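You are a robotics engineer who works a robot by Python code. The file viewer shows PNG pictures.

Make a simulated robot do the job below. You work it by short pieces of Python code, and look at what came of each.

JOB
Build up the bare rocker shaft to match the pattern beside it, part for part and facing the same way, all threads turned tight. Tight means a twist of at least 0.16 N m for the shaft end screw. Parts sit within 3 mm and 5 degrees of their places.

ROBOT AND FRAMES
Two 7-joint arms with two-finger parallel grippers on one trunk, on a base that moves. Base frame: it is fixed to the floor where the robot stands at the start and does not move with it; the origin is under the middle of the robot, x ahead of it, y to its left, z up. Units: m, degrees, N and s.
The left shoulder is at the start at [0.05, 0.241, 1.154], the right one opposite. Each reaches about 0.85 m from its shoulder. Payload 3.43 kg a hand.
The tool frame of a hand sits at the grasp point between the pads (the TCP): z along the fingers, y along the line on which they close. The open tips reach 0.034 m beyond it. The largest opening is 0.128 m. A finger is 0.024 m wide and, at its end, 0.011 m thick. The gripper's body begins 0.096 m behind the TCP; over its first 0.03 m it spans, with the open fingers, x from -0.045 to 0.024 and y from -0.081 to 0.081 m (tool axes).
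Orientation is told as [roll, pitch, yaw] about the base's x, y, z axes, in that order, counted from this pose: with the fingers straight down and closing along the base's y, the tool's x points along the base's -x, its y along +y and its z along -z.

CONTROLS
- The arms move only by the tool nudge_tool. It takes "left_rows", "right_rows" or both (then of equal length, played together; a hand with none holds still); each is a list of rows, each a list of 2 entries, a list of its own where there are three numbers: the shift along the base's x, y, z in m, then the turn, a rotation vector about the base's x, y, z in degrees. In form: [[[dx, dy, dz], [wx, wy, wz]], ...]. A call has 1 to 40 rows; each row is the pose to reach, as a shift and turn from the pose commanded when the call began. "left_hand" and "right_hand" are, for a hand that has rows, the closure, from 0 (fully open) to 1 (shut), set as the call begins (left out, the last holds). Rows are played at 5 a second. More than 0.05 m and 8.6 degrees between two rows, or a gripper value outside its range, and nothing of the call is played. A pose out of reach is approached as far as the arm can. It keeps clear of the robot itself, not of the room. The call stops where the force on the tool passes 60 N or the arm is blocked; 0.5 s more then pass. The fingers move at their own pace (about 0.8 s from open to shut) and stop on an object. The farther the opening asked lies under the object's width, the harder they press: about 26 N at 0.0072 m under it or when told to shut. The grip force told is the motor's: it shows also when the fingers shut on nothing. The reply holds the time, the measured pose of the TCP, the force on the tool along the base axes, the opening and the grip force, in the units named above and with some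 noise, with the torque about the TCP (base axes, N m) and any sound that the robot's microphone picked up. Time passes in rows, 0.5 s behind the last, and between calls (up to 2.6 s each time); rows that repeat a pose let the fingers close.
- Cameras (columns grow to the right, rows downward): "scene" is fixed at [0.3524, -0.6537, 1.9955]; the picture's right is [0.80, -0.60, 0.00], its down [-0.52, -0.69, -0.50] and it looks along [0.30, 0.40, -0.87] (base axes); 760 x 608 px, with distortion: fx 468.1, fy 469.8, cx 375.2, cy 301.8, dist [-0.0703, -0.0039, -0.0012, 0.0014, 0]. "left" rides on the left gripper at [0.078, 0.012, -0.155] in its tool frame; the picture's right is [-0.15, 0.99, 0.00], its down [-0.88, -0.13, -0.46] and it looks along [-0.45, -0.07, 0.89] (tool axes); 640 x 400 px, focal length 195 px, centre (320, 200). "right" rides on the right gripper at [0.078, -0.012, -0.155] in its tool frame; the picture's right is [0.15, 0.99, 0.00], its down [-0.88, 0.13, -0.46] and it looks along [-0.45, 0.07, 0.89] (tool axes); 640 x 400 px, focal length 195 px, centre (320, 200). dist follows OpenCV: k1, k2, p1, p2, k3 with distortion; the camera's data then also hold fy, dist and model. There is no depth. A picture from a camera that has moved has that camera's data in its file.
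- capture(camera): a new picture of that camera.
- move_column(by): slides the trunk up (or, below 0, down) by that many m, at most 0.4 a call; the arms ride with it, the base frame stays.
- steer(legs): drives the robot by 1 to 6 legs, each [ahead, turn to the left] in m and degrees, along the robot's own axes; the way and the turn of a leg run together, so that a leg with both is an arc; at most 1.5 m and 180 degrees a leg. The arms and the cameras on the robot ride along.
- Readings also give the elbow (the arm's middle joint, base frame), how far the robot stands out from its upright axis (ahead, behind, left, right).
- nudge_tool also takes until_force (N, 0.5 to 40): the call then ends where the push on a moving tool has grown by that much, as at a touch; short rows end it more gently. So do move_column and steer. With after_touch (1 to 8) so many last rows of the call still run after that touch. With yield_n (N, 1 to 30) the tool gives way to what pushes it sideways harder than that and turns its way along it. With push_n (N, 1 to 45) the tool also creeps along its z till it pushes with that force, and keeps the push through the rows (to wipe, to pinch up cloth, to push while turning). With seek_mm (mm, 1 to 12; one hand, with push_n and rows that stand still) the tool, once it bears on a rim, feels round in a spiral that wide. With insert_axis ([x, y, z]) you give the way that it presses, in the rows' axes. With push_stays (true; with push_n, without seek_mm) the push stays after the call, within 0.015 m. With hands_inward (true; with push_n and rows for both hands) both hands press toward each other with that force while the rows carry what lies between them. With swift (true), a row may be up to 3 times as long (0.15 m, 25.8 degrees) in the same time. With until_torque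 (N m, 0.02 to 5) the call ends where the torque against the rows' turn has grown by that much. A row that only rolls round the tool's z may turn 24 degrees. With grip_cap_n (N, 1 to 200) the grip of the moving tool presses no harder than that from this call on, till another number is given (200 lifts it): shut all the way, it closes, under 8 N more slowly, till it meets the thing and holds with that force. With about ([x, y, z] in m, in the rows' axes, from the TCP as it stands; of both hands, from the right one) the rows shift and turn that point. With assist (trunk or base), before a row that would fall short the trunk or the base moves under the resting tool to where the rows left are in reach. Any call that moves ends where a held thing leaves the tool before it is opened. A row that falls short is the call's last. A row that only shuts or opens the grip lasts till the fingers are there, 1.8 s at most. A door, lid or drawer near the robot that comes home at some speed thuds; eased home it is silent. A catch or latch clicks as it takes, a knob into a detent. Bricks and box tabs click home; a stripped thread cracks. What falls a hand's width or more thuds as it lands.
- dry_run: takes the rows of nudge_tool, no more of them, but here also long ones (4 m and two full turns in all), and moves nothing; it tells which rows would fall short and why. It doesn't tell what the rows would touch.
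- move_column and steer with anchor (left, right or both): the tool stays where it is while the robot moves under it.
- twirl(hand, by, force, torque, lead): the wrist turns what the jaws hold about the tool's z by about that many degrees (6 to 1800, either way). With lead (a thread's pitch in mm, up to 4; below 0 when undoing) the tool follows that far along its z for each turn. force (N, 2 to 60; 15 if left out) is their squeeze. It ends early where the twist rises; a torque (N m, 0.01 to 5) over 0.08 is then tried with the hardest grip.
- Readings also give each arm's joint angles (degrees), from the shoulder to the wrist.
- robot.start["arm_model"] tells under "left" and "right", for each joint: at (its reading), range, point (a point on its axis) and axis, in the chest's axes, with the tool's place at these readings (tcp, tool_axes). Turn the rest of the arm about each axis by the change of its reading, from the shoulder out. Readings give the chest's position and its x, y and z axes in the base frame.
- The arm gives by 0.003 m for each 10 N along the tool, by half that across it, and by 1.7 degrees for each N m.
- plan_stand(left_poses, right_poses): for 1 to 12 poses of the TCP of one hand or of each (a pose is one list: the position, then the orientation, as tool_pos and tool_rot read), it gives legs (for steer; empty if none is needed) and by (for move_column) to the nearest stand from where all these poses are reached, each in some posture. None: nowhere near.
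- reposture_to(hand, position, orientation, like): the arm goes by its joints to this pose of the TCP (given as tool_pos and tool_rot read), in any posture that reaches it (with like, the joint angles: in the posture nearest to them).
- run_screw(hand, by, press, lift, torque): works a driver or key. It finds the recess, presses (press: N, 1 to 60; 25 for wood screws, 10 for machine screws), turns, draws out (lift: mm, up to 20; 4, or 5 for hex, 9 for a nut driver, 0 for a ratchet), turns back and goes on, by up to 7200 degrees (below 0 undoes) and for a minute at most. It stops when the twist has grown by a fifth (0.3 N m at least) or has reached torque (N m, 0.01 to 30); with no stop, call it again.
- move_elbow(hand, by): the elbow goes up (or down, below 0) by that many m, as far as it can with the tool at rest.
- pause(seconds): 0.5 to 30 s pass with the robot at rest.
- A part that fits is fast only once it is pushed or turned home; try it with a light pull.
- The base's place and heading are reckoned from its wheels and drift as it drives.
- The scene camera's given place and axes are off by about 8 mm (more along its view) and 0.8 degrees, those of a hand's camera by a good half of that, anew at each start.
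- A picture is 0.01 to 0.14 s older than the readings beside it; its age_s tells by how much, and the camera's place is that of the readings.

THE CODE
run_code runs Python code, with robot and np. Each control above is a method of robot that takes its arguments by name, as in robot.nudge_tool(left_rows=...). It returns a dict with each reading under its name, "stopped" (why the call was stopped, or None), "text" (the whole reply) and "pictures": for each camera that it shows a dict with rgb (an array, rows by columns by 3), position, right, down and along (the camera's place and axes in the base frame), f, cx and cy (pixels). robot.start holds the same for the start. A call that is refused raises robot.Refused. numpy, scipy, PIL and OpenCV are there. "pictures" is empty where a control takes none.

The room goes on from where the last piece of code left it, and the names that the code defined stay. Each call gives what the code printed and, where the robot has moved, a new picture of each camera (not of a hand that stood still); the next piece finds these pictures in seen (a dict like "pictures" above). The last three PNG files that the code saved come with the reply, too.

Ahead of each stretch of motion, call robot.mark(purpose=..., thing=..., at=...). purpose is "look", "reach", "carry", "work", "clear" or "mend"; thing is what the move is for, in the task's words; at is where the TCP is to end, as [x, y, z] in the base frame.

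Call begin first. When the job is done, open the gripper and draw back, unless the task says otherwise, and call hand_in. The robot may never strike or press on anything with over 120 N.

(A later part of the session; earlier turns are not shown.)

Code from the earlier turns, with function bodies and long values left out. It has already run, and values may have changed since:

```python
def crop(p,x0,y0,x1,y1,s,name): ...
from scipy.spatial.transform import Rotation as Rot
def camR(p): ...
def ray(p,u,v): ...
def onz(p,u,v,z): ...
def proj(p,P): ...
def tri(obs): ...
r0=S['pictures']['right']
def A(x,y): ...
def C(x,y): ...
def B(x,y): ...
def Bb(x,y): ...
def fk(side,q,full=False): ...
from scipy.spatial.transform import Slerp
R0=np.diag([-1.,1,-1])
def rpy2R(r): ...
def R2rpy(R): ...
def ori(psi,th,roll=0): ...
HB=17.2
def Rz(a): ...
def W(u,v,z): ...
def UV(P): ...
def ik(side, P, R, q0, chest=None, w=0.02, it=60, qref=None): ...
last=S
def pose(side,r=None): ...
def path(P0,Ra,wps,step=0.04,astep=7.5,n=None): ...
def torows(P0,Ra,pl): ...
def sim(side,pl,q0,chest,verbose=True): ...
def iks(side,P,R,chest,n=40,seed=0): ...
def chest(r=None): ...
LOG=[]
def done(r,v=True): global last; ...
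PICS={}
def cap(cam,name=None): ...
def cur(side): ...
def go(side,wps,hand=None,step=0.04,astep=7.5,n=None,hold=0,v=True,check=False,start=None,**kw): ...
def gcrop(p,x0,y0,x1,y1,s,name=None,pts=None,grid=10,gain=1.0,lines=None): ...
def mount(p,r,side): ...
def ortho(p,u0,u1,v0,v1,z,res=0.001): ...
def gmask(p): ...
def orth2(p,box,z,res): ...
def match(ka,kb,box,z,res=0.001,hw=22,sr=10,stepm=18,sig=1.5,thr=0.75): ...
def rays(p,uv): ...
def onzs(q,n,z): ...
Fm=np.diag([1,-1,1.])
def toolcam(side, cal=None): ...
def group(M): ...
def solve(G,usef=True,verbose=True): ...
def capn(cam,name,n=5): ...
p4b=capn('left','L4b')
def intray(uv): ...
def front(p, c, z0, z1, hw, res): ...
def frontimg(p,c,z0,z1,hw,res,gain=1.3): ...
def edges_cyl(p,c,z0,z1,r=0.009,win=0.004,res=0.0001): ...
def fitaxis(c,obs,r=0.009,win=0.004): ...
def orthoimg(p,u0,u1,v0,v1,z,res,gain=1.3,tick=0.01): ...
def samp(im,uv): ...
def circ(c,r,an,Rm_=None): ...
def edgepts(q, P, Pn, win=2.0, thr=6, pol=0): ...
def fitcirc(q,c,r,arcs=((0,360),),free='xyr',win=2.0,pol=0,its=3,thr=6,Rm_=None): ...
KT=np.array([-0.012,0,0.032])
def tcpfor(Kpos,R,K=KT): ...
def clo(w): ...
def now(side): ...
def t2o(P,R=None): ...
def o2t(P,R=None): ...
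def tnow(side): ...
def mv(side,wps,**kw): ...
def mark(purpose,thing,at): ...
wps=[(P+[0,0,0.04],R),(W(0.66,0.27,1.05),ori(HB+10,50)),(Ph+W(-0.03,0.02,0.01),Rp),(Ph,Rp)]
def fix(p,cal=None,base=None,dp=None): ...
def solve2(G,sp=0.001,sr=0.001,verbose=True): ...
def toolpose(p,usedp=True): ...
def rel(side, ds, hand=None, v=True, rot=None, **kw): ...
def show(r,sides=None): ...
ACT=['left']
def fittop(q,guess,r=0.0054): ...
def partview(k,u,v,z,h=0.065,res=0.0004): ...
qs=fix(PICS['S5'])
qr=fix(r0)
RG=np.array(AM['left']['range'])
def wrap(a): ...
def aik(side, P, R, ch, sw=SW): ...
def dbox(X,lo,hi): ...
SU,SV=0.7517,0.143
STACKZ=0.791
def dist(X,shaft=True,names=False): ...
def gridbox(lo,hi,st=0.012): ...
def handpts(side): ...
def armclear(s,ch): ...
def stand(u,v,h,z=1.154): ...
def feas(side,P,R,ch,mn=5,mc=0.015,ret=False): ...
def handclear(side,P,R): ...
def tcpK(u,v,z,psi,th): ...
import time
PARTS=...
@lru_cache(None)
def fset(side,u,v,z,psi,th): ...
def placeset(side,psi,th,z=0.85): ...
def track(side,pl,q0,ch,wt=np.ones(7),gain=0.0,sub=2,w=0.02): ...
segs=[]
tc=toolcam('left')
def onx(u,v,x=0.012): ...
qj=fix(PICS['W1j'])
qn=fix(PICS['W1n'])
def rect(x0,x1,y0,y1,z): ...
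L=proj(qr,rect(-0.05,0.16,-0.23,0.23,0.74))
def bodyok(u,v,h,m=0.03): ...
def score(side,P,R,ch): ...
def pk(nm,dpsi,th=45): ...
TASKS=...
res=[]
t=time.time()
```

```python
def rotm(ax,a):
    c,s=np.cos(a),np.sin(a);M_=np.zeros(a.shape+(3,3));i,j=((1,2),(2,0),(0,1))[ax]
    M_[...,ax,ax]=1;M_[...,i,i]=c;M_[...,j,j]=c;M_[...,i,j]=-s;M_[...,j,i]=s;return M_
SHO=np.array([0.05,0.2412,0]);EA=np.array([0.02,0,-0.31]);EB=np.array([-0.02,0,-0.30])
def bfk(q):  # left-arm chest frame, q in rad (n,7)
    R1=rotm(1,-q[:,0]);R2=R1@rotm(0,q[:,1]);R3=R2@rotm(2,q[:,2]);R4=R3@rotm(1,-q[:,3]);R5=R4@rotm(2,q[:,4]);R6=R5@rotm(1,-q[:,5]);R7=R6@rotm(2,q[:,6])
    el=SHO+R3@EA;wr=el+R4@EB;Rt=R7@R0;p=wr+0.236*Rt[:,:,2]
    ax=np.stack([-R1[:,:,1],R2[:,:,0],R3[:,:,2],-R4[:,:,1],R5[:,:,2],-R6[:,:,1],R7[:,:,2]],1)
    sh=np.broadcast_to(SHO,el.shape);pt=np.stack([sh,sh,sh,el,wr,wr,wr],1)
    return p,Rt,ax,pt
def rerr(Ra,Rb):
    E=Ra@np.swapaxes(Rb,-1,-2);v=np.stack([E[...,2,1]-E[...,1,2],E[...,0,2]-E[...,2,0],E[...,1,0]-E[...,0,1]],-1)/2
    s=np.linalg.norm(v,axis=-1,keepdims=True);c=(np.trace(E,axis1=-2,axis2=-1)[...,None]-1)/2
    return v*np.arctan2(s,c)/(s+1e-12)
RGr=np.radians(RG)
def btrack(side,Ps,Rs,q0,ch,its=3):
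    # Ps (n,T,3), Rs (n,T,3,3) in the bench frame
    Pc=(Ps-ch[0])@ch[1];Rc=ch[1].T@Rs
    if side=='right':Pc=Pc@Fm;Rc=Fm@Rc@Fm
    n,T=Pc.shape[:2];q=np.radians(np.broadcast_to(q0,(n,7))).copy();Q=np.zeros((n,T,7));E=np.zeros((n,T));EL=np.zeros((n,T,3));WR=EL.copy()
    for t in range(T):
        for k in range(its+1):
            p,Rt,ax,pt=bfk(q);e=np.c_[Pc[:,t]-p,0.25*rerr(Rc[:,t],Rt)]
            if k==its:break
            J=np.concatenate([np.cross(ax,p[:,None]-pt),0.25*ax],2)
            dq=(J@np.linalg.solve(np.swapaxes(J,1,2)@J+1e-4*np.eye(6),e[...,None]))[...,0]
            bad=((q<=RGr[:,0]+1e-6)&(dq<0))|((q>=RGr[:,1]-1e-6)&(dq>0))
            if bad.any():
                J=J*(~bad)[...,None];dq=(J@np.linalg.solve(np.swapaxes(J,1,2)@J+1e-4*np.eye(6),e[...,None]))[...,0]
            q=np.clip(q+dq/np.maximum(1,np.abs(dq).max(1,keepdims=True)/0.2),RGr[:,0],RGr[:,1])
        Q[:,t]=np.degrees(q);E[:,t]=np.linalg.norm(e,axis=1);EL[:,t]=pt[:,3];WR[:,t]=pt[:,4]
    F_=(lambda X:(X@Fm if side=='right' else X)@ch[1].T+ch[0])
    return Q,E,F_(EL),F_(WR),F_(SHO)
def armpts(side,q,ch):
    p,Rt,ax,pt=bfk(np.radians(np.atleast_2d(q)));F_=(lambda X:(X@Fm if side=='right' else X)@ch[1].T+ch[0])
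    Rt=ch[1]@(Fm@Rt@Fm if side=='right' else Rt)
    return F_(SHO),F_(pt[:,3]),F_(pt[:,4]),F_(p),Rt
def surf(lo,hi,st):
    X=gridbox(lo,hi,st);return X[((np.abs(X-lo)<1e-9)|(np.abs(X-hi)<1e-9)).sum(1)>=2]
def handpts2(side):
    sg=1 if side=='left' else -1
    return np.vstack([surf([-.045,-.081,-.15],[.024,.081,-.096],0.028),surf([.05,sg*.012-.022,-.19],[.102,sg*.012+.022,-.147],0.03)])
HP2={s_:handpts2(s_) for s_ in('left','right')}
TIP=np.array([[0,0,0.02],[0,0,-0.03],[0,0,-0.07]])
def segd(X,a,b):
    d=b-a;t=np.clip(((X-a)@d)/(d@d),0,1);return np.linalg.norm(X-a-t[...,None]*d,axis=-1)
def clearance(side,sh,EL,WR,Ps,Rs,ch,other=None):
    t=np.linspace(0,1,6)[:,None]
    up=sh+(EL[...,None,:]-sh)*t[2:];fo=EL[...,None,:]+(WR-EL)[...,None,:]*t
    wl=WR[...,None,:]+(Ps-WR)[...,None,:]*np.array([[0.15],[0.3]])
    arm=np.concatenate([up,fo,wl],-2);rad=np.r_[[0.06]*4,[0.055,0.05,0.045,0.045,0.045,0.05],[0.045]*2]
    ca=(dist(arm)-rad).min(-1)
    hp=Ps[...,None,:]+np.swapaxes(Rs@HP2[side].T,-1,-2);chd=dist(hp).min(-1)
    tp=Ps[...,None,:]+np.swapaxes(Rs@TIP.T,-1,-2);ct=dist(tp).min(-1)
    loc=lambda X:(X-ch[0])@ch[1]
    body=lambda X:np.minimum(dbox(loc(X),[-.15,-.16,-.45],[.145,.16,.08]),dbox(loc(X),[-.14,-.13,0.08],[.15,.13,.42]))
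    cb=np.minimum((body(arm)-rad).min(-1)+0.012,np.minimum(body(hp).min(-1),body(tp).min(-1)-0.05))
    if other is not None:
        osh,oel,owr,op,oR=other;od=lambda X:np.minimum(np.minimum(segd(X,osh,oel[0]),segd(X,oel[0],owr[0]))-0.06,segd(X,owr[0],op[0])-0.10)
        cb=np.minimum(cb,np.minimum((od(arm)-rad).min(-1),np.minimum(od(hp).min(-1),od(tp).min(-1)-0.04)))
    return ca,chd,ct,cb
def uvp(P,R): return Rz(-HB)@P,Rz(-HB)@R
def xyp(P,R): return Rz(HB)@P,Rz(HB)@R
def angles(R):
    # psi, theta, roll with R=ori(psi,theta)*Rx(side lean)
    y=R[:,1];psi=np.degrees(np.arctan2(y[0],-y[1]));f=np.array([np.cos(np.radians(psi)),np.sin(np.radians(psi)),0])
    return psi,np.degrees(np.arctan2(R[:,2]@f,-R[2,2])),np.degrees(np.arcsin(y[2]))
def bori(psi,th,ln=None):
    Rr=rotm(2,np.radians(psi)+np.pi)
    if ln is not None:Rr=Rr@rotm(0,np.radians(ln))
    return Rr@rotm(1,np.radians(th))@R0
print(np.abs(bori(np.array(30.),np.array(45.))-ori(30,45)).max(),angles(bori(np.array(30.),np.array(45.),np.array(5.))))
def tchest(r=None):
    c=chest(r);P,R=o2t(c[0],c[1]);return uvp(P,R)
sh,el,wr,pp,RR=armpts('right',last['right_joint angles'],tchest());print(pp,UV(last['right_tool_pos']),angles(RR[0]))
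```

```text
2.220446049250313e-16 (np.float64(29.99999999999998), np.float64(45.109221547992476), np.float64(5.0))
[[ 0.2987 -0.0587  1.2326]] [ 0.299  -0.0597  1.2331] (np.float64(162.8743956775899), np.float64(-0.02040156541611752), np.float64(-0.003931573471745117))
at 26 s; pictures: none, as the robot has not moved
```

```python
from scipy.special import comb
def bez(C,T):
    t=np.linspace(0,1,T)[:,None];n=C.shape[-2]-1;k=np.arange(n+1)
    return (comb(n,k)*t**k*(1-t)**(n-k))@C
def X2PR(X): return X[...,:3],bori(X[...,3],X[...,4],X[...,5])
def steps(X):
    d=np.diff(X,axis=-2);return np.maximum(np.linalg.norm(d[...,:3],axis=-1)/0.046,np.linalg.norm(d[...,3:],axis=-1)/8.1)
def resample(X,fr):
    s=np.r_[0,np.cumsum(steps(X)+1e-9)];return np.stack([np.interp(fr*s[-1],s,X[:,i]) for i in range(6)],1)
def xof(P,R): return np.r_[P,angles(R)]
def xK(u,v,z,psi,th,K=None):
    R=ori(psi,th);return np.r_[np.array([u,v,z])-R@(KT if K is None else K),psi,th,0]
def evalX(side,Xs,q0,ch,other,relax):
    Ps,Rs=X2PR(Xs);Q,E,EL,WR,sh=btrack(side,Ps,Rs,q0,ch)
    ca,chd,ct,cb=clearance(side,sh,EL,WR,Ps,Rs,ch,other)
    mg=np.minimum(Q-RG[:,0],RG[:,1]-Q).min(-1)
    return dict(Q=Q,E=E,ca=ca,ch=chd,ct=ct,cb=cb,mg=mg,EL=EL)
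def plan(side,q0,x0,x1,ch,tail=(),out=(0,0,1),inn=(0,0,1),other=None,N=48,gens=14,T=22,seed=0,tipc=0.06,qcost=None,verbose=True,minout=0.04,minin=0.03):
    rs=np.random.RandomState(seed);x0=np.array(x0,float);x1=np.array(x1,float)
    out=np.array(out,float);inn=np.array(inn,float);out/=np.linalg.norm(out)+1e-9;inn/=np.linalg.norm(inn)+1e-9
    TL=[];a=x1
    for b in tail:
        b=np.array(b,float);n=max(1,int(np.ceil(steps(np.array([a,b]))[0]/1.3)));TL+=list(np.linspace(a,b,n+1)[1:]);a=b
    def ctrl(z):
        C=np.linspace(x0,x1,6)[None].repeat(len(z),0)
        C[:,1,:3]=x0[:3]+out*(minout+np.abs(z[:,:1]));C[:,4,:3]=x1[:3]+inn*(minin+np.abs(z[:,1:2]))
        C[:,1,3:]=x0[3:]+(x1-x0)[3:]*0.08;C[:,4,3:]=x1[3:]-(x1-x0)[3:]*0.08
        C[:,2]+=z[:,2:8];C[:,3]+=z[:,8:14];return C
    mu=np.zeros(14);mu[:2]=0.03;sd=np.r_[0.06,0.06,[0.12,0.12,0.12,35,30,12]*2];best=None
    for g in range(gens):
        z=mu+sd*rs.randn(N,14);z[0]=mu
        if best is not None:z[1]=best[1]
        D=bez(ctrl(z),60);Xs=np.array([resample(d,np.linspace(0,1,T+1)[1:]) for d in D]);L=steps(D).sum(1)
        plen=np.linalg.norm(np.diff(D[...,:3],axis=1),axis=2).sum(1)
        XA=np.concatenate([Xs,np.broadcast_to(np.array(TL),(N,len(TL),6))],1) if TL else Xs
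        o=evalX(side,XA,q0,ch,other,0)
        d0=np.linalg.norm(Xs[...,:3]-x0[:3],axis=-1);d1=np.linalg.norm(Xs[...,:3]-x1[:3],axis=-1)
        dt=lambda x:dist(X2PR(x)[0]+(X2PR(x)[1]@TIP.T).T).min()
        need=np.minimum(tipc,np.minimum(dt(x0)+0.45*d0,dt(x1)+0.45*d1))
        dq=np.abs(np.diff(np.concatenate([np.broadcast_to(q0,(N,1,7)),o['Q']],1),axis=1))
        rate=dq[:,:T].max(2)/np.maximum(L/T,0.05)[:,None]
        pen=lambda v,lim,s:(np.maximum(0,lim-v)/s)
        c=0.25*L+6*plen+0.006*dq[:,:T].sum((1,2))+(o['E'].max(1)/0.001).clip(0,1e4)**0.8+(pen(o['mg'],12,3)**2).max(1)+(pen(o['ca'],0.05,0.008)**2).max(1)+(pen(o['ch'],0.035,0.006)**2).max(1)+(pen(o['ch'][:,:T],0.05,0.01)**2).mean(1)+(pen(o['ct'][:,:T]-need,0,0.004)**2).max(1)+(pen(o['cb'],0.035,0.008)**2).max(1)+(pen(-rate,-20,5)**2).max(1)+np.maximum(0,L-36)*3
        if qcost is not None:c=c+qcost(o['Q'][:,T-1])
        i=np.argsort(c)
        if best is None or c[i[0]]<best[0]:best=(c[i[0]],z[i[0]].copy(),D[i[0]],{k:v[i[0]] for k,v in o.items()},L[i[0]],plen[i[0]],(o['ct'][i[0],:T]-need[i[0]]).min(),rate[i[0]].max())
        el=z[i[:max(6,N//6)]];mu=0.3*mu+0.7*el.mean(0);sd=0.45*sd+0.55*(el.std(0)*1.15+1e-4)
    c,z,D,o,L,plen,tp,rate=best
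    r=dict(cost=c,D=D,o=o,L=L,q=o['Q'][T-1],qend=o['Q'][-1],side=side,ok=(o['E'].max()<0.003 and o['mg'].min()>2 and o['ca'].min()>0.012 and o['ch'].min()>0.008 and o['cb'].min()>0.0 and tp>-0.015))
    if verbose:print('%s cost %.1f rows %.0f len %.2f err %.4f mg %.0f arm %.3f hand %.3f tip %.3f body %.3f rate %.0f'%('OK ' if r['ok'] else 'BAD',c,L,plen,o['E'].max(),o['mg'].min(),o['ca'].min(),o['ch'].min(),tp,o['cb'].min(),rate),np.round(r['q']),np.round(r['qend']))
    return r
def postures(side,x,ch,n=8):
    P,R=X2PR(np.array(x,float));s=aik(side,P,R,ch)
    if s is None:print('too far');return []
    c=armclear(s,ch);out=[]
    for b in range(4):
        sc_=np.minimum(s['mg'][b]/20,c/0.05);ok=np.where(sc_>0.3)[0]
        if len(ok):
            k=sc_.argmax();out.append(s['q'][b,k]);print(' branch',b,'n',len(ok),'best %.1f'%sc_[k],np.round(s['q'][b,k]),'el',np.round(s['el'][k],2),'D %.2f'%s['D'])
    return out
X1=stand(0.21,-0.035,3);XX=stand(0.37,-0.01,20)
qR=np.array(last['right_joint angles']);sh,el,wr,pp,RR=armpts('right',qR,X1);x0=xof(pp[0],RR[0]);print(x0)
t=time.time()
for ps in(-80,280):
    a=plan('right',qR,x0,xK(0.612,-0.485,0.80,ps,45),X1,tail=[xK(0.612,-0.485,0.763,ps,45)],out=(0,-1,0))
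print(time.time()-t)
for nm,x in[('red4',xK(0.612,-0.485,0.763,-80,45)),('top90',xK(SU,SV,1.15,90,45)),('bot90',xK(SU,SV,0.79,90,45)),('ped4',xK(0.525,-0.503,0.763,115,45)),('top0',xK(SU,SV,1.15,0,45)),('bot0',xK(SU,SV,0.81,0,45)),('blueR',xK(0.233,-0.694,0.763,160,45))]:
    print(nm);postures('right',x,X1)
```

```text
[   0.5107    0.0128    1.2335 -176.9256   -0.0319   -0.0039]
BAD cost 67.2 rows 15 len 0.66 err 0.0865 mg 0 arm 0.085 hand 0.021 tip 0.000 body 0.041 rate 14 [  99.   40. -147.  123. -126.   97. -172.] [  94.   40. -147.  118. -130.   94. -172.]
BAD cost 234.6 rows 57 len 0.70 err 0.1787 mg 0 arm 0.069 hand 0.003 tip 0.000 body -0.010 rate 13 [ 117.  -23.  147.  122. -153.   -0. -103.] [ 105.  -23.  147.  116. -139.    8. -125.]
2.3416378498077393
red4
 branch 0 n 9 best 0.9 [  89.   58. -128.  114.   47.  -94.  -28.] el [ 0.46 -0.52  1.14] D 0.37
 branch 1 n 9 best 0.9 [  89.   58. -128.  114. -133.   94.  152.] el [ 0.46 -0.52  1.14] D 0.37
top90
 branch 0 n 18 best 1.0 [111.   3. -88.  51. 131. -69. 142.] el [ 0.56 -0.26  1.26] D 0.57
 branch 1 n 23 best 1.0 [111.   3. -88.  51. -49.  69. -38.] el [ 0.56 -0.26  1.26] D 0.57
bot90
 branch 0 n 18 best 1.1 [ 72.   5. -91.  55. 112. -44. 126.] el [ 0.57 -0.27  1.06] D 0.56
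 branch 1 n 22 best 1.1 [ 72.   5. -91.  55. -68.  44. -54.] el [ 0.57 -0.27  1.06] D 0.56
ped4
 branch 0 n 15 best 1.2 [  69.   78. -105.   60.  136.  -92.   38.] el [ 0.37 -0.57  1.12] D 0.55
 branch 1 n 12 best 1.2 [  81.   76. -122.   60.  -39.   90. -145.] el [ 0.37 -0.57  1.13] D 0.55
top0
bot0
blueR
 branch 0 n 21 best 1.5 [  62.   40.  115.   65. -119.  -81.  -79.] el [ 0.48 -0.48  1.04] D 0.54
 branch 1 n 28 best 1.5 [ 62.  40. 115.  65.  61.  81. 101.] el [ 0.48 -0.48  1.04] D 0.54
 branch 2 n 15 best 1.5 [ 25.  98. -87.  65. 114. -83. -20.] el [ 0.28 -0.58  1.17] D 0.54
 branch 3 n 15 best 1.0 [-39. 104. -44.  65. -44.  73. 152.] el [ 0.34 -0.57  1.19] D 0.54
at 26 s; pictures: none, as the robot has not moved
```

```python
P_,R_=X2PR(xK(SU,SV,1.15,0,45));s=aik('right',P_,R_,X1);c=armclear(s,X1)
for k in range(0,60,4):print(np.round(s['q'][0,k]),np.round(s['mg'][:2,k]),round(c[k],3),np.round(s['el'][k],2))
print(s['wr'],s['sh'],s['D'])
```

```text
[ 153.  -30. -136.   60.  137.  -58. -109.] [-7. -7.] -0.033 [ 0.4  -0.1   1.38]
[ 161.  -39. -152.   60.  166.  -52. -123.] [-16. -16.] -0.061 [ 0.35 -0.06  1.37]
[ 167.  -51. -169.   60. -164.  -52. -138.] [-28. -28.] -0.078 [ 0.32 -0.03  1.34]
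[ 167.  -62.  170.   60. -136.  -59. -151.] [-39. -39.] -0.077 [0.31 0.   1.29]
[ 153.  -73.  136.   60. -112.  -69. -158.] [-50. -50.] -0.095 [0.32 0.02 1.24]
[ 109.  -76.   72.   60.  -91.  -81. -161.] [-53. -53.] -0.087 [0.34 0.03 1.19]
[  80.  -68.   24.   60.  -70.  -93. -159.] [-45. -45.] -0.068 [0.38 0.02 1.15]
[  75.  -56.   -1.   60.  -49. -103. -153.] [-33. -33.] -0.046 [ 0.43 -0.01  1.13]
[  78.  -45.  -20.   60.  -25. -110. -142.] [-22. -22.] -0.033 [ 0.48 -0.04  1.13]
[  85.  -34.  -36.   60.    1. -113. -130.] [-11. -15.] -0.018 [ 0.51 -0.08  1.15]
[  95.  -26.  -52.   60.   26. -110. -117.] [-3. -3.] -0.003 [ 0.53 -0.11  1.19]
[ 106.  -20.  -69.   60.   50. -103. -107.] [3. 3.] 0.006 [ 0.54 -0.14  1.24]
[ 118.  -17.  -86.   60.   71.  -92. -101.] [6. 6.] 0.01 [ 0.52 -0.15  1.29]
[ 131.  -18. -103.   60.   92.  -80.  -99.] [5. 5.] -0.001 [ 0.49 -0.15  1.34]
[ 142.  -23. -120.   60.  113.  -68. -102.] [0. 0.] -0.015 [ 0.44 -0.13  1.37]
[0.5707 0.143  1.348 ] [ 0.2726 -0.2733  1.154 ] 0.5475192340576188
at 26 s; pictures: none, as the robot has not moved
```

```python
def jcheck(side,qa,qb,ch,other=None,verbose=True):
    Q=np.linspace(qa,qb,41);sh,el,wr,pp,RR=armpts(side,Q,ch);ca,chd,ct,cb=clearance(side,sh,el,wr,pp,RR,ch,other)
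    dev=segd(pp,pp[0],pp[-1]).max();sink=min(pp[0,2],pp[-1,2])-pp[:,2].min()
    r=dict(ca=ca.min(),ch=chd.min(),ct=ct[3:-3].min(),cb=cb.min(),dev=dev,sink=sink,dq=np.abs(np.array(qb)-qa).max(),len=np.linalg.norm(np.diff(pp,axis=0),axis=1).sum())
    if verbose:print({k:round(float(v),3) for k,v in r.items()})
    return r
def jplan(side,q0,x1,ch,tail=(),other=None,top=3,br=(0,1,2,3)):
    P,R=X2PR(np.array(x1,float));s=aik(side,P,R,ch);c=armclear(s,ch);res=[]
    TL=[np.array(x1,float)]
    for b in tail:
        n=max(1,int(np.ceil(steps(np.array([TL[-1],b]))[0])));TL+=list(np.linspace(TL[-1],b,n+1)[1:])
    for b in br:
        for k in np.where((s['mg'][b]>6)&(c>0.02))[0]:
            q=s['q'][b,k];j=jcheck(side,q0,q,ch,other,False);o=evalX(side,np.array(TL)[None],q,ch,other,0)
            pen=lambda v,lim,s_:(max(0,lim-v)/s_)**2
            cst=0.02*j['dq']+4*j['len']+pen(min(j['ca'],o['ca'].min()),0.05,0.008)+pen(j['ch'],0.05,0.01)+pen(j['ct'],0.07,0.01)+pen(min(j['cb'],o['cb'].min()),0.035,0.008)+pen(-j['dev'],-0.17,0.01)+pen(-j['sink'],-0.03,0.01)+pen(o['mg'].min(),14,3)+o['E'].max()*1e3
            res.append((cst,q,j,o['Q'][0,-1]))
    res.sort(key=lambda r:r[0])
    for cst,q,j,qe in res[:top]:print('  J %.1f'%cst,np.round(q),{k:round(float(v),2) for k,v in j.items()})
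    return res
def retreat(x,back=0.055,up=0.03):
    x=np.array(x,float).copy();x[0]-=back*np.cos(np.radians(x[3]));x[1]-=back*np.sin(np.radians(x[3]));x[2]+=up;return x
def bkdir(x,up=0.5): return (-np.cos(np.radians(x[3])),-np.sin(np.radians(x[3])),up)
def up(x,dz): x=np.array(x,float).copy();x[2]+=dz;return x
def best2(side,q0,x0,x1,ch,tail,alts=None,**kw):
    d=wrap(x1[3]-x0[3]);rs=[]
    for dd in (alts or ([d] if abs(d)<100 else [d,d-360*np.sign(d)])):
        sh_=np.r_[0,0,0,x0[3]+dd-x1[3],0,0]
        rs.append(plan(side,q0,x0,x1+sh_,ch,tail=[t+sh_ for t in tail],**kw))
    return min(rs,key=lambda r:r['cost'])
def cycle(side,q0,x0,pick,psi_pl,seat,ch,name,skipreach=False,out=None,**kw):
    global STACKZ
    STACKZ=seat;print('--',name)
    xp=xK(*pick)
    if skipreach:q=q0
    else:
        a=best2(side,q0,x0,up(xp,0.035),ch,[xp],out=out or bkdir(x0),**kw);q=a['qend']
        if not a['ok']:
            j=jplan(side,q0,up(xp,0.09),ch,[xp],top=2)
            if j:q=j[0][3]
    xt=xK(SU,SV,1.15,psi_pl,pick[4]);xs=xK(SU,SV,seat+0.003,psi_pl,pick[4])
    b=best2(side,q,xp,xt,ch,[xs],inn=bkdir(xt,0.4),**kw)
    if not b['ok']:
        j=jplan(side,q,up(xt,0.04),ch,[xs],top=2)
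        if j:return j[0][3],xs
    return b['qend'],xs
j=jplan('right',qR,xK(0.612,-0.485,0.86,-80,45),X1,[xK(0.612,-0.485,0.763,-80,45)],br=(1,))
q,x=cycle('right',j[0][3],None,(0.612,-0.485,0.763,-83,45),90,0.791,X1,'red4',skipreach=True)
qa=aik('right',*X2PR(retreat(xK(SU,SV,0.9,80,45))),XX)
sh,el,wr,pp,RR=armpts('right',q,XX);print(xof(pp[0],RR[0]))
```

```text
J 50.2 [ 105.   65. -127.  123. -125.  103.  144.] {'ca': 0.08, 'ch': 0.02, 'ct': 0.01, 'cb': 0.03, 'dev': 0.14, 'sink': 0.0, 'dq': 230.19, 'len': 0.68}
  J 51.4 [  94.   67. -114.  123. -129.  107.  141.] {'ca': 0.08, 'ch': 0.02, 'ct': 0.02, 'cb': 0.03, 'dev': 0.13, 'sink': 0.0, 'dq': 226.86, 'len': 0.68}
  J 57.3 [ 113.   61. -138.  123. -122.   99.  147.] {'ca': 0.08, 'ch': 0.02, 'ct': 0.01, 'cb': 0.03, 'dev': 0.14, 'sink': 0.0, 'dq': 233.2, 'len': 0.68}
-- red4
OK  cost 14.3 rows 23 len 0.77 err 0.0000 mg 11 arm 0.077 hand 0.032 tip 0.000 body 0.035 rate 12 [105.   3. -76.  51. -61.  74. -35.] [ 70.   5. -87.  56. -72.  46. -52.]
BAD cost 80.1 rows 30 len 0.92 err 0.1062 mg 0 arm 0.077 hand 0.029 tip 0.000 body 0.029 rate 26 [110.   8. -88.  60. 131. -65. 144.] [ 76.   5. -99.  56. 121. -41. 124.]
[  0.8401   0.3051   0.8251 106.9997  45.       0.0002]
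at 26 s; pictures: none, as the robot has not moved
```

```python
t=time.time()
SEATS={2:0.791,3:0.809,4:0.834,5:0.852,6:0.873,7:0.891,8:0.916,9:0.934,10:0.969,11:0.987,12:1.012,13:1.030,14:1.051,15:1.069,16:1.094}
qA,xA=q,x
STACKZ=0.809
a=best2('right',qA,xA,xK(0.525,-0.503,0.80,115,45),X1,[xK(0.525,-0.503,0.763,115,45)],out=bkdir(xA))
print('at X');ps=postures('right',xK(0.525,-0.503,0.763,115,45),XX)
q,x=cycle('right',ps[1],None,(0.525,-0.503,0.763,115,45),0,SEATS[3],XX,'ped4',skipreach=True)
q,x=cycle('right',q,x,(0.995,-0.583,0.763,5,45),60,SEATS[5],XX,'sp1')
q,x=cycle('right',q,x,(0.233,-0.694,0.763,155,45),80,SEATS[6],XX,'blueR')
print(time.time()-t)
```

```text
OK  cost 10.4 rows 15 len 0.70 err 0.0000 mg 18 arm 0.069 hand 0.044 tip 0.000 body 0.053 rate 19 [  61.   82.  -87.   65.  -50.   97. -136.] [  57.   78.  -89.   60.  -48.   93. -141.]
at X
 branch 0 n 6 best 1.0 [ 103.   69.  124.   78. -144.  -79.  -36.] el [ 0.69 -0.46  1.16] D 0.50
 branch 1 n 9 best 1.2 [112.  71. 120.  78.  31.  77. 147.] el [ 0.68 -0.47  1.18] D 0.50
 branch 2 n 13 best 0.9 [  87.  127. -129.   78.  124.  -90.   23.] el [ 0.42 -0.52  1.15] D 0.50
 branch 3 n 13 best 0.9 [-45. 106. -72.  78.  20.  74. 154.] el [ 0.65 -0.49  1.2 ] D 0.50
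-- ped4
BAD cost 69.3 rows 27 len 0.91 err 0.0408 mg 0 arm 0.072 hand 0.037 tip -0.004 body 0.003 rate 22 [127.  -0. -83. 101. -92. 112. 116.] [  96.  -14. -122.  107. -121.   94.  147.]
BAD cost 186.3 rows 31 len 0.97 err 0.3608 mg 0 arm 0.027 hand 0.037 tip -0.001 body -0.011 rate 20 [128. -23. 147.   2.   5. 115.  57.] [ 82. -23.  62.   2.  82. 103.  75.]
  J 1676.6 [137.   1. -86.  96. -85. 107. 110.] {'ca': 0.08, 'ch': 0.07, 'ct': 0.11, 'cb': -0.09, 'dev': 0.54, 'sink': 0.0, 'dq': 206.61, 'len': 1.6}
  J 1803.3 [141.   1. -90.  96. -81. 103. 110.] {'ca': 0.08, 'ch': 0.07, 'ct': 0.11, 'cb': -0.11, 'dev': 0.55, 'sink': 0.0, 'dq': 210.75, 'len': 1.62}
-- sp1
OK  cost 34.3 rows 25 len 1.15 err 0.0000 mg 7 arm 0.051 hand 0.023 tip 0.000 body 0.011 rate 12 [ 159.  127. -135.   72. -106.   55.  -32.] [ 162.  129. -139.   67. -106.   52.  -37.]
OK  cost 16.7 rows 22 len 1.01 err 0.0000 mg 7 arm 0.058 hand 0.035 tip -0.000 body 0.067 rate 8 [139.  34. -99. 123. -81.  56.  56.] [ 101.   25. -124.  133. -156.   55.   97.]
-- blueR
BAD cost 66.9 rows 29 len 1.02 err 0.0573 mg 0 arm 0.049 hand 0.036 tip -0.004 body 0.050 rate 26 [ -63.   77.  -86.   44. -158.  -68.  -77.] [ -58.   72.  -86.   36. -163.  -69.  -72.]
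  J 1000.5 [ -40.   81. -130.   50.   43.   74.   91.] {'ca': -0.08, 'ch': -0.03, 'ct': -0.03, 'cb': -0.0, 'dev': 0.25, 'sink': 0.25, 'dq': 198.71, 'len': 1.23}
  J 1031.4 [ -55.   82. -110.   50.   37.   72.   93.] {'ca': -0.07, 'ch': -0.03, 'ct': -0.03, 'cb': -0.01, 'dev': 0.26, 'sink': 0.25, 'dq': 192.67, 'len': 1.24}
BAD cost 81.9 rows 25 len 1.10 err 0.1009 mg 0 arm 0.050 hand 0.032 tip -0.006 body 0.045 rate 31 [-20. 147.  49. 118. 149. -31. 172.] [-60. 147.  38. 121. 114.  -1. 172.]
  J 873.7 [-56. 141.  99. 113. -69.  63.  22.] {'ca': -0.05, 'ch': -0.04, 'ct': -0.03, 'cb': 0.11, 'dev': 0.39, 'sink': 0.08, 'dq': 226.79, 'len': 1.41}
  J 952.4 [-50. 140.  91. 113. -65.  59.  20.] {'ca': -0.05, 'ch': -0.04, 'ct': -0.04, 'cb': 0.11, 'dev': 0.4, 'sink': 0.08, 'dq': 219.29, 'len': 1.43}
9.012958288192749
at 26 s; pictures: none, as the robot has not moved
```

```python
def nice(side,x,ch,fam=(1,),ret=False):
    P,R=X2PR(np.array(x,float));s=aik(side,P,R,ch)
    if s is None:return (-1,None) if ret else -1
    c=armclear(s,ch);best=(-1,None)
    for b in fam:
        q=s['q'][b];sc_=np.minimum(s['mg'][b]/20,c/0.05)
        sc_=np.where((q[:,2]<-20),sc_,-1);k=sc_.argmax()
        v=min(sc_[k],(0.61-s['D'])/0.04)
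        if v>best[0]:best=(v,q[k])
    return best if ret else best[0]
STACKZ=0.85
T1={'red4':[(0.612,-0.485,0.763,a,45) for a in(-83,-72)],'ped4':[(0.525,-0.503,0.763,115,t_) for t_ in(42,50)],'ped1':[(0.70,-0.184,0.763,165,t_) for t_ in(42,50)],
'blueRB':[(0.233,-0.694,0.763,a,42) for a in(150,165,180)],'top0':[(SU,SV,1.15,0,t_) for t_ in(42,50)],'bot0':[(SU,SV,0.81,0,t_) for t_ in(42,50)],'top90':[(SU,SV,1.15,a,45) for a in(80,95)],'bot90':[(SU,SV,0.79,a,45) for a in(80,95)],
'sp2':[(1.078,-0.627,0.763,a,t_) for a in(-10,5,15) for t_ in(45,55)],'red3':[(1.066,-0.022,0.763,a,45) for a in(-5,-15)]}
for st in[(0.12,-0.02,10),(0.15,-0.02,20),(0.2,-0.02,10),(0.2,-0.02,20),(0.2,-0.03,30),(0.26,-0.02,20),(0.26,-0.02,30),(0.28,0.03,15),(0.32,-0.02,20),(0.32,-0.02,30),(0.35,-0.01,30),(0.35,0.0,38),(0.37,-0.01,20),(0.38,0,30)]:
  for z in(1.154,1.22):
    ch_=stand(*st,z);print(st,z,bodyok(*st),' '.join('%s %.1f'%(k,max(nice('right',xK(*a),ch_,(1,3) if k in('ped4','blueRB','sp2') else (1,)) for a in al)) for k,al in T1.items()))
```

```text
(0.12, -0.02, 10) 1.154 True red4 1.2 ped4 0.5 ped1 -1.0 blueRB 1.2 top0 0.6 bot0 0.6 top90 0.6 bot90 0.8 sp2 -1.0 red3 -1.0
(0.12, -0.02, 10) 1.22 True red4 1.4 ped4 -1.0 ped1 -1.0 blueRB 0.7 top0 0.7 bot0 0.5 top90 1.1 bot90 0.3 sp2 -1.0 red3 -1.0
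(0.15, -0.02, 20) 1.154 True red4 1.2 ped4 0.9 ped1 -1.0 blueRB 2.0 top0 1.2 bot0 1.2 top90 2.1 bot90 2.2 sp2 -1.0 red3 -1.0
(0.15, -0.02, 20) 1.22 True red4 1.1 ped4 0.5 ped1 -1.0 blueRB 1.7 top0 1.2 bot0 1.1 top90 2.2 bot90 1.9 sp2 -1.0 red3 -1.0
(0.2, -0.02, 10) 1.154 True red4 1.0 ped4 1.3 ped1 0.2 blueRB 1.5 top0 0.7 bot0 0.7 top90 1.7 bot90 1.8 sp2 -1.0 red3 -1.0
(0.2, -0.02, 10) 1.22 True red4 1.0 ped4 1.0 ped1 -1.0 blueRB 1.2 top0 0.8 bot0 0.6 top90 1.8 bot90 1.6 sp2 -1.0 red3 -1.0
(0.2, -0.02, 20) 1.154 True red4 1.0 ped4 1.0 ped1 1.1 blueRB 2.2 top0 1.1 bot0 1.2 top90 2.3 bot90 2.2 sp2 -1.0 red3 -1.0
(0.2, -0.02, 20) 1.22 True red4 0.9 ped4 0.6 ped1 0.5 blueRB 1.4 top0 1.2 bot0 1.1 top90 2.4 bot90 2.2 sp2 -1.0 red3 -1.0
(0.2, -0.03, 30) 1.154 False red4 -1.0 ped4 0.9 ped1 1.3 blueRB 1.3 top0 1.4 bot0 1.5 top90 2.5 bot90 2.1 sp2 -1.0 red3 0.4
(0.2, -0.03, 30) 1.22 False red4 0.3 ped4 0.6 ped1 1.3 blueRB 1.7 top0 1.5 bot0 1.3 top90 2.7 bot90 2.4 sp2 -1.0 red3 -1.0
(0.26, -0.02, 20) 1.154 True red4 -1.0 ped4 1.1 ped1 1.1 blueRB 2.1 top0 1.1 bot0 1.1 top90 2.3 bot90 1.9 sp2 -1.0 red3 0.8
(0.26, -0.02, 20) 1.22 True red4 0.5 ped4 0.4 ped1 1.6 blueRB 1.1 top0 1.1 bot0 1.0 top90 2.4 bot90 2.2 sp2 -1.0 red3 0.2
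(0.26, -0.02, 30) 1.154 True red4 -1.0 ped4 0.9 ped1 1.2 blueRB 1.1 top0 1.3 bot0 1.3 top90 2.3 bot90 1.9 sp2 -1.0 red3 1.4
(0.26, -0.02, 30) 1.22 True red4 -1.0 ped4 0.6 ped1 1.6 blueRB 1.5 top0 1.4 bot0 1.3 top90 1.9 bot90 2.1 sp2 -1.0 red3 1.1
(0.28, 0.03, 15) 1.154 True red4 -1.0 ped4 0.7 ped1 1.3 blueRB 1.8 top0 1.2 bot0 1.1 top90 2.4 bot90 1.9 sp2 -1.0 red3 1.2
(0.28, 0.03, 15) 1.22 True red4 0.6 ped4 0.2 ped1 1.5 blueRB 1.2 top0 1.2 bot0 1.0 top90 2.2 bot90 2.3 sp2 -1.0 red3 0.5
(0.32, -0.02, 20) 1.154 True red4 -1.0 ped4 1.1 ped1 1.0 blueRB 1.5 top0 1.0 bot0 0.9 top90 2.2 bot90 1.8 sp2 0.1 red3 1.4
(0.32, -0.02, 20) 1.22 True red4 0.3 ped4 0.6 ped1 1.4 blueRB 1.9 top0 0.9 bot0 0.9 top90 1.8 bot90 2.0 sp2 -1.0 red3 1.1
(0.32, -0.02, 30) 1.154 True red4 -1.0 ped4 1.0 ped1 1.0 blueRB 1.0 top0 1.1 bot0 1.1 top90 1.7 bot90 1.5 sp2 -0.0 red3 1.3
(0.32, -0.02, 30) 1.22 True red4 -1.0 ped4 0.8 ped1 1.5 blueRB 1.4 top0 1.2 bot0 1.1 top90 1.3 bot90 1.9 sp2 -1.0 red3 1.1
(0.35, -0.01, 30) 1.154 True red4 -1.0 ped4 1.3 ped1 0.9 blueRB 1.1 top0 1.0 bot0 1.0 top90 1.4 bot90 1.2 sp2 0.3 red3 1.2
(0.35, -0.01, 30) 1.22 True red4 -0.6 ped4 0.9 ped1 1.5 blueRB 1.0 top0 1.2 bot0 1.0 top90 1.0 bot90 1.6 sp2 -0.3 red3 1.1
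(0.35, 0.0, 38) 1.154 True red4 -1.0 ped4 0.4 ped1 -1.0 blueRB 0.7 top0 0.9 bot0 0.6 top90 1.0 bot90 0.9 sp2 -0.2 red3 1.0
(0.35, 0.0, 38) 1.22 True red4 -0.7 ped4 1.0 ped1 1.9 blueRB 0.1 top0 1.1 bot0 0.7 top90 0.7 bot90 1.3 sp2 -1.0 red3 0.9
(0.37, -0.01, 20) 1.154 True red4 -1.0 ped4 1.0 ped1 0.9 blueRB 1.1 top0 0.9 bot0 0.7 top90 1.6 bot90 1.5 sp2 0.6 red3 1.3
(0.37, -0.01, 20) 1.22 True red4 -0.1 ped4 0.6 ped1 1.3 blueRB 1.6 top0 0.8 bot0 0.7 top90 1.3 bot90 1.9 sp2 0.1 red3 1.1
(0.38, 0, 30) 1.154 False red4 -1.0 ped4 1.2 ped1 0.7 blueRB 1.1 top0 0.9 bot0 0.7 top90 1.1 bot90 0.9 sp2 0.4 red3 1.1
(0.38, 0, 30) 1.22 False red4 -0.7 ped4 1.2 ped1 1.5 blueRB 0.6 top0 1.1 bot0 0.7 top90 0.7 bot90 1.4 sp2 0.1 red3 1.0
at 26 s; pictures: none, as the robot has not moved
```

```python
X1=stand(0.175,-0.03,17)
STACKZ=0.791
j=jplan('right',qR,xK(0.53,-0.47,0.93,-83,40),X1,[xK(0.612,-0.485,0.80,-83,45),xK(0.612,-0.485,0.763,-83,45)],br=(1,))
q,x=cycle('right',j[0][3],None,(0.612,-0.485,0.763,-83,45),88,0.791,X1,'red4',skipreach=True)
q,x=cycle('right',q,x,(0.525,-0.503,0.763,115,45),0,SEATS[3],X1,'ped4')
print(postures('right',xK(0.233,-0.694,0.763,160,45),X1))
q,x=cycle('right',q,x,(0.233,-0.694,0.763,160,45),85,SEATS[4],X1,'blueR')
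T2={'top0':T1['top0'],'bot0':[(SU,SV,0.89,0,t_) for t_ in(42,50)],'sp2':[(1.078,-0.627,0.763,a,t_) for a in(-10,0,10,20) for t_ in(45,52,58)],'sp1':[(0.995,-0.583,0.763,a,t_) for a in(-10,0,10,20) for t_ in(45,52)],'red3':T1['red3'],'ped1':T1['ped1']}
for st in[(0.37,-0.01,17),(0.40,0.0,17),(0.40,-0.02,12),(0.42,0.0,10),(0.40,-0.03,20),(0.42,-0.05,10)]:
  for z in(1.154,1.1):
    ch_=stand(*st,z);print(st,z,bodyok(*st),' '.join('%s %.1f'%(k,max(nice('right',xK(*a),ch_,(1,3) if k[0]=='s' else (1,)) for a in al)) for k,al in T2.items()))
```

```text
Traceback (most recent call last):
  File "code53", line 5, in <module>
    q,x=cycle('right',j[0][3],None,(0.612,-0.485,0.763,-83,45),88,0.791,X1,'red4',skipreach=True)
                      ~^^^
IndexError: list index out of range
at 26 s; pictures: none, as the robot has not moved
```

```python
tl=[xK(0.612,-0.485,0.80,-83,45),xK(0.612,-0.485,0.763,-83,45)]
for g in[(0.612,-0.485,0.80,-83,45),(0.59,-0.52,0.86,-83,40),(0.58,-0.54,0.92,-80,35),(0.56,-0.55,0.98,-75,30),(0.56,-0.5,1.05,-70,20),(0.55,-0.45,1.1,-70,10)]:
    print(g);jj=jplan('right',qR,xK(*g),X1,tl,br=(1,),top=1)
print(postures('right',xK(0.612,-0.485,0.763,-83,45),X1))
for st in[(0.37,-0.01,17),(0.40,0.0,17),(0.40,-0.02,12),(0.42,0.0,10),(0.40,-0.03,20),(0.42,-0.05,10)]:
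  for z in(1.154,1.1):
    T2={'top0':T1['top0'],'bot0':[(SU,SV,0.89,0,t_) for t_ in(42,50)],'sp2':[(1.078,-0.627,0.763,a,t_) for a in(-10,0,10,20) for t_ in(45,52,58)],'sp1':[(0.995,-0.583,0.763,a,t_) for a in(-10,0,10,20) for t_ in(45,52)],'red3':T1['red3'],'ped1':T1['ped1']}
    ch_=stand(*st,z);print(st,z,bodyok(*st),' '.join('%s %.1f'%(k,max(nice('right',xK(*a),ch_,(1,3) if k[0]=='s' else (1,)) for a in al)) for k,al in T2.items()))
```

```text
(0.612, -0.485, 0.8, -83, 45)
  J 48.5 [  15.   80.  -42.  120. -142.  107.  138.] {'ca': 0.06, 'ch': 0.0, 'ct': 0.04, 'cb': 0.03, 'dev': 0.19, 'sink': 0.01, 'dq': 224.3, 'len': 0.85}
(0.59, -0.52, 0.86, -83, 40)
  J 90.6 [ -58.   76.   45.  127. -136.  107.  123.] {'ca': 0.05, 'ch': -0.0, 'ct': 0.05, 'cb': 0.03, 'dev': 0.21, 'sink': 0.07, 'dq': 209.56, 'len': 0.89}
(0.58, -0.54, 0.92, -80, 35)
  J 367.9 [ 39.   1.  55. 128. 125. 106.   2.] {'ca': 0.1, 'ch': 0.04, 'ct': 0.11, 'cb': -0.09, 'dev': 0.27, 'sink': 0.0, 'dq': 182.14, 'len': 1.03}
(0.56, -0.55, 0.98, -75, 30)
  J 405.7 [ 61.   6.  59. 128. 112. 106. -23.] {'ca': 0.16, 'ch': 0.09, 'ct': 0.17, 'cb': -0.1, 'dev': 0.27, 'sink': 0.0, 'dq': 168.69, 'len': 0.99}
(0.56, -0.5, 1.05, -70, 20)
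  J 489.1 [ 86.   2.  55. 121.  87. 106. -34.] {'ca': 0.22, 'ch': 0.16, 'ct': 0.19, 'cb': -0.11, 'dev': 0.29, 'sink': 0.0, 'dq': 144.07, 'len': 0.94}
(0.55, -0.45, 1.1, -70, 10)
  J 516.1 [101.  -3.  55. 114.  69. 108. -31.] {'ca': 0.26, 'ch': 0.21, 'ct': 0.23, 'cb': -0.11, 'dev': 0.29, 'sink': 0.0, 'dq': 125.9, 'len': 0.91}
 branch 0 n 12 best 1.0 [  87.   78. -127.  116.   45.  -94.  -29.] el [ 0.46 -0.51  1.14] D 0.36
 branch 1 n 11 best 1.0 [  87.   78. -127.  116. -135.   94.  151.] el [ 0.46 -0.51  1.14] D 0.36
[array([  86.9114,   77.8909, -126.6115,  115.6454,   45.2501,  -93.9758,  -28.6374]), array([  86.9114,   77.8909, -126.6115,  115.6454, -134.7499,   93.9758,  151.3626])]
(0.37, -0.01, 17) 1.154 True top0 0.8 bot0 0.6 sp2 0.6 sp1 1.2 red3 1.3 ped1 0.9
(0.37, -0.01, 17) 1.1 True top0 0.8 bot0 0.6 sp2 0.9 sp1 1.5 red3 1.4 ped1 0.6
(0.4, 0.0, 17) 1.154 True top0 0.7 bot0 0.5 sp2 0.7 sp1 1.4 red3 1.3 ped1 0.8
(0.4, 0.0, 17) 1.1 True top0 0.7 bot0 0.6 sp2 0.7 sp1 1.5 red3 1.4 ped1 0.5
(0.4, -0.02, 12) 1.154 True top0 0.5 bot0 0.3 sp2 1.0 sp1 1.8 red3 1.3 ped1 0.9
(0.4, -0.02, 12) 1.1 True top0 0.5 bot0 0.3 sp2 1.3 sp1 1.9 red3 1.5 ped1 0.6
(0.42, 0.0, 10) 1.154 True top0 0.1 bot0 0.1 sp2 0.8 sp1 1.6 red3 1.3 ped1 0.8
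(0.42, 0.0, 10) 1.1 True top0 0.1 bot0 0.1 sp2 1.1 sp1 1.7 red3 1.4 ped1 0.6
(0.4, -0.03, 20) 1.154 False top0 0.7 bot0 0.5 sp2 1.2 sp1 1.8 red3 1.3 ped1 0.8
(0.4, -0.03, 20) 1.1 False top0 0.7 bot0 0.5 sp2 1.1 sp1 1.8 red3 1.4 ped1 0.5
(0.42, -0.05, 10) 1.154 True top0 0.1 bot0 0.0 sp2 1.6 sp1 2.3 red3 1.3 ped1 0.7
(0.42, -0.05, 10) 1.1 True top0 0.1 bot0 0.0 sp2 1.6 sp1 2.3 red3 1.4 ped1 0.6
at 26 s; pictures: none, as the robot has not moved
```

```python
X1=stand(0.175,-0.03,17);XX=stand(0.385,-0.005,17)
STACKZ=0.791
sh,el,wr,pp,RR=armpts('right',qR,X1);x0=xof(pp[0],RR[0]);print(x0)
x1=xK(0.612,-0.485,0.80,-78,45);xp=xK(0.612,-0.485,0.763,-78,45)
aR=best2('right',qR,x0,x1,X1,[xp],alts=[wrap(-78-x0[3])-360],out=(0,-1,0),gens=20)
q,x=cycle('right',aR['qend'],None,(0.612,-0.485,0.763,-78,45),95,0.791,X1,'red4',skipreach=True)
q,x=cycle('right',q,x,(0.525,-0.503,0.763,115,45),0,SEATS[3],X1,'ped4')
postures('right',xK(0.233,-0.694,0.763,160,45),X1)
q,x=cycle('right',q,x,(0.233,-0.694,0.763,160,45),85,SEATS[4],X1,'blueR')
for nm,x_ in[('blueL',xK(0.821,0.493,0.763,-10,45)),('redL',xK(0.7045,0.508,0.763,72,45)),('top',xK(SU,SV,1.15,-85,45)),('bot',xK(SU,SV,0.88,-85,45))]:
    print(nm);postures('left',x_,XX)
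```

```text
[   0.4552    0.0892    1.2335 -162.9256   -0.0319   -0.0039]
OK  cost 21.9 rows 36 len 0.78 err 0.0000 mg 9 arm 0.071 hand 0.025 tip 0.000 body 0.038 rate 10 [  90.   85. -124.  123. -138.   98.  143.] [  86.   80. -127.  118. -139.   93.  149.]
-- red4
OK  cost 13.9 rows 23 len 0.79 err 0.0000 mg 11 arm 0.075 hand 0.035 tip 0.000 body 0.073 rate 9 [104.  21. -76.  58. -61.  77. -37.] [ 69.  24. -83.  62. -69.  48. -57.]
BAD cost 86.3 rows 30 len 0.92 err 0.1185 mg 0 arm 0.075 hand 0.028 tip -0.005 body 0.028 rate 25 [115.  29. -98.  72. 138. -62. 139.] [  80.   23. -104.   62.  132.  -40.  116.]
-- ped4
OK  cost 10.6 rows 15 len 0.71 err 0.0000 mg 20 arm 0.057 hand 0.041 tip 0.000 body 0.089 rate 19 [  51.   95.  -93.   61.  -37.   93. -148.] [  49.   90.  -97.   56.  -33.   90. -152.]
OK  cost 15.7 rows 22 len 0.94 err 0.0000 mg 12 arm 0.077 hand 0.037 tip 0.000 body 0.030 rate 13 [ 111.    1.  -82.   72. -118.  101.   82.] [  81.    1. -105.   78. -142.   83.  106.]
BAD cost 130.5 rows 35 len 0.98 err 0.2961 mg 0 arm 0.083 hand 0.037 tip -0.002 body 0.079 rate 22 [ -28.  147.   25.  127. -164.   24. -172.] [ -66.  147.   34.  122. -164.   53. -172.]
 branch 0 n 16 best 1.1 [ 33.  51. 123.  57. -99. -92. -82.] el [ 0.45 -0.46  1.  ] D 0.56
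 branch 1 n 23 best 1.5 [131.  82. 117.  57. -14.  68. 134.] el [ 0.41 -0.53  1.16] D 0.56
 branch 2 n 16 best 1.1 [  33.   99. -123.   57.  141.  -73.  -35.] el [ 0.36 -0.55  1.17] D 0.56
 branch 3 n 18 best 1.5 [  15.   98. -111.   57.  -33.   72.  142.] el [ 0.37 -0.55  1.17] D 0.56
-- blueR
BAD cost 53.3 rows 24 len 1.06 err 0.0372 mg 0 arm 0.054 hand 0.053 tip -0.002 body 0.054 rate 23 [ -66.  110.  -70.   68. -164.  -64.  -66.] [ -66.  107.  -66.   69. -164.  -60.  -65.]
OK  cost 16.3 rows 28 len 1.08 err 0.0000 mg 11 arm 0.074 hand 0.045 tip 0.000 body 0.043 rate 11 [  91.  121. -125.   61.  -91.  101.  157.] [  98.  118. -136.   57.  -90.   97.  156.]
BAD cost 52.3 rows 26 len 1.12 err 0.0246 mg 0 arm 0.051 hand 0.036 tip 0.000 body 0.078 rate 29 [ 122.   24. -109.   69.  141.  -57.  147.] [  92.   26. -117.   77.  132.  -26.  135.]
  J 366.3 [ 137.   14. -136.   62.   -5.   57.  -48.] {'ca': 0.01, 'ch': -0.0, 'ct': -0.01, 'cb': 0.06, 'dev': 0.32, 'sink': 0.01, 'dq': 204.46, 'len': 1.31}
  J 378.2 [ 135.   17. -130.   62.  -12.   58.  -45.] {'ca': 0.01, 'ch': -0.0, 'ct': -0.01, 'cb': 0.06, 'dev': 0.33, 'sink': 0.01, 'dq': 200.76, 'len': 1.31}
blueL
 branch 0 n 26 best 1.7 [ 12.  16.  20.  95.  43. -78. 137.] el [0.41 0.35 0.87] D 0.44
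 branch 1 n 29 best 2.5 [  12.   55.  -19.   95. -112.   45.  -18.] el [0.34 0.5  0.98] D 0.44
redL
 branch 0 n 22 best 1.3 [  82.   54. -120.  116.   32.  -89.  -46.] el [0.48 0.53 1.12] D 0.36
 branch 1 n 10 best 0.9 [  1.   0.   1. 116. 145.  87.  46.] el [0.39 0.25 0.84] D 0.36
top
 branch 0 n 12 best 1.5 [103.  42. -71.  98. 133. -80. 143.] el [0.53 0.5  1.21] D 0.43
 branch 1 n 17 best 2.2 [121.  44. -96.  98. -33.  71. -48.] el [0.5  0.49 1.27] D 0.43
 branch 2 n 2 best 0.5 [-53. 137.  76.  98. 153. -69. 128.] el [0.49 0.49 1.29] D 0.43
 branch 3 n 4 best 0.5 [-53. 137.  76.  98. -27.  69. -52.] el [0.49 0.49 1.29] D 0.43
bot
 branch 0 n 17 best 1.5 [ 44.  37. -44. 108.  93. -81. 132.] el [0.49 0.46 0.98] D 0.39
 branch 1 n 18 best 1.5 [ 44.  37. -44. 108. -87.  81. -48.] el [0.49 0.46 0.98] D 0.39
at 26 s; pictures: none, as the robot has not moved
```

```python
qb=np.array([98,118,-136,57,-90,97,156.])
STACKZ=SEATS[4]
xp=xK(0.233,-0.694,0.763,160,45);xt=xK(SU,SV,1.15,85,45)
sh,el,wr,pp,RR=armpts('right',qb,X1)
b=best2('right',qb,xp,xt,X1,[xK(SU,SV,0.837,85,45)],alts=[285],inn=bkdir(xt,0.4),gens=22)
STACKZ=0.791
c0=tchest();qL=np.array(last['left_joint angles'])
for pk_ in[(0.40,0.42,0.90,5,45),(0.40,0.40,0.95,-5,45),(0.38,0.45,0.95,0,40),(0.42,0.36,0.92,-10,45),(0.36,0.46,0.88,10,35)]:
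    P_=c0[0]+c0[1]@np.array([pk_[0],pk_[1],0]);x_=np.r_[P_[:2],pk_[2],pk_[3]-HB,pk_[4],0];print(x_)
    jj=jplan('left',qL,x_,c0,br=(1,),top=1)
```

```text
OK  cost 19.3 rows 36 len 1.11 err 0.0000 mg 12 arm 0.076 hand 0.036 tip 0.000 body 0.076 rate 11 [ 96.  22. -61.  69. -81.  79. -19.] [ 64.  28. -70.  77. -92.  51. -31.]
[  0.5062   0.2832   0.9    -12.2     45.       0.    ]
  J 34.7 [ -58.   66.   44.  137. -139.   53.   43.] {'ca': 0.14, 'ch': 0.11, 'ct': 0.02, 'cb': 0.13, 'dev': 0.17, 'sink': 0.0, 'dq': 165.03, 'len': 0.53}
[  0.5003   0.2641   0.95   -22.2     45.       0.    ]
[  0.4959   0.3178   0.95   -17.2     40.       0.    ]
  J 50.4 [ -52.   60.   59.  134. -113.   67.   18.] {'ca': 0.14, 'ch': 0.11, 'ct': 0.01, 'cb': 0.13, 'dev': 0.2, 'sink': 0.0, 'dq': 140.12, 'len': 0.58}
[  0.5075   0.22     0.92   -27.2     45.       0.    ]
  J 34.0 [ -51.   72.   41.  137. -128.   50.   32.] {'ca': 0.14, 'ch': 0.11, 'ct': 0.02, 'cb': 0.13, 'dev': 0.17, 'sink': 0.0, 'dq': 153.78, 'len': 0.51}
[ 0.4798  0.3332  0.88   -7.2    35.      0.    ]
  J 37.3 [ -55.   59.   48.  134. -128.   64.   32.] {'ca': 0.14, 'ch': 0.11, 'ct': 0.02, 'cb': 0.13, 'dev': 0.19, 'sink': 0.0, 'dq': 153.85, 'len': 0.58}
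at 26 s; pictures: none, as the robot has not moved
```

```python
EST={}
def meas(side):
    a=pose(side);b=now(side)
    return (a[0]+b[0])/2,Rot.from_matrix([a[1],b[1]]).mean().as_matrix()
def est(side):
    if side not in EST:EST[side]=meas(side)
    return EST[side]
def upd(side,pred,k=0.35):
    m=meas(side)
    if pred is None or np.linalg.norm(m[0]-pred[0])>0.006:EST[side]=m;return
    EST[side]=(pred[0]+k*(m[0]-pred[0]),Rot.from_rotvec(k*Rot.from_matrix(m[1]@pred[1].T).as_rotvec()).as_matrix()@pred[1])
def xnow(side,near=None):
    x=xof(*uvp(*o2t(*est(side))))
    # exact decomposition for bori
    R=uvp(*o2t(*est(side)))[1]@R0.T;a=Rot.from_matrix(R).as_euler('ZXY',degrees=True);x[3:]=[wrap(a[0]-180),a[2],a[1]]
    if near is not None:x[3]=near+wrap(x[3]-near)
    return x
def qnow(side): return np.array(last[side+'_joint angles'])
def othr(side,ch=None):
    o='left' if side=='right' else 'right';return armpts(o,qnow(o),ch or tchest())
def xrows(side,X):
    P0,Ra=est(side);pl=[t2o(*xyp(*X2PR(np.array(x,float)))) for x in X];return torows(P0,Ra,pl),pl[-1]
def timing(D,speed=1.0,ease=(0.55,0.45)):
    L=steps(D).sum()/speed
    n=int(np.ceil(L+(1-ease[0])+(1-ease[1])+0.2));n=max(n,2);w=np.ones(n);w[0]=ease[0];w[-1]=ease[1]
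    return resample(D,np.cumsum(w)/w.sum())
def runX(side,X,hand=None,v=True,dry=True,**kw):
    rows,end=xrows(side,X)
    if dry and len(rows)>6:
        d=robot.dry_run(**{side+'_rows':rows})
        if 'every row is in reach' not in d['text']:
            print('DRY:',d['text']);raise RuntimeError('not run')
    a={side+'_rows':rows}
    if hand is not None:a[side+'_hand']=float(hand)
    ACT[:]=[side];r=done(robot.nudge_tool(**a,**kw),v)
    upd(side,end if r['stopped'] is None else None);return r
def runP(pl,hand=None,speed=1.0,**kw):
    r=runX(pl['side'],timing(pl['D'],speed),hand,**kw);print('  q-pred',np.round(qnow(pl['side'])-pl['q']));return r
def mk(purpose,thing,x): mark(purpose,thing,W(*x[:3]))
def reltox(ch,px,py,z,psi,th):
    P_=ch[0]+ch[1]@np.array([px,py,0]);h=np.degrees(np.arctan2(ch[1][1,0],ch[1][0,0]));return np.r_[P_[:2],z,psi+h,th,0]
xl=xnow('left');print(xl)
xpk=reltox(c0,0.41,0.42,0.90,5,45)
a=plan('left',qL,xl,xpk,c0,out=bkdir(xl,0.5),inn=(0.5,-0.5,0),other=othr('left'),minin=0.01)
def legs_end(u,v,h,legs,n=1):
    out=[]
    for s,t in legs:
        for i in range(n):
            ds,dt=s/n,t/n;ch_=ds if abs(dt)<1e-9 else ds*np.sin(np.radians(dt)/2)/(np.radians(dt)/2)
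            u+=ch_*np.cos(np.radians(h+dt/2));v+=ch_*np.sin(np.radians(h+dt/2));h+=dt;out.append((u,v,h))
    return out
legs=[[0.07,0],[0.11,34.2]]
tr=legs_end(0,0,-17.2,legs,5);print(np.round(tr[-1],3),all(bodyok(*t_) for t_ in tr))
if a['ok']:
    mk('clear','first brass washer',xpk);runP(a)
```

```text
[ 0.6855  0.1483  0.8594 -4.6457 50.8617 -0.2391]
OK  cost 5.0 rows 5 len 0.22 err 0.0000 mg 9 arm 0.149 hand 0.115 tip 0.004 body 0.128 rate 14 [ 19. 108. -51. 135.  23. -34. -94.] [ 19. 108. -51. 135.  23. -34. -94.]
[ 0.175 -0.021 17.   ] True
t 28.1 stopped: None
left [0.5176 0.2818 0.904 ] [-0.1, 44.9, -175.3] F [ 0.3  0.4 -0.1] M [0.0, 0.02, -0.01] w 0.0504 g 0.1 q [ 19. 109. -50. 135.  24. -33. -95.] el [0.19 0.51 1.24]
base [-0.0003, -0.0015, 0.0] chest z 1.1531 []
  q-pred [ 0.  1.  0. -0.  1.  1. -1.]
at 28 s; pictures: scene, left
```

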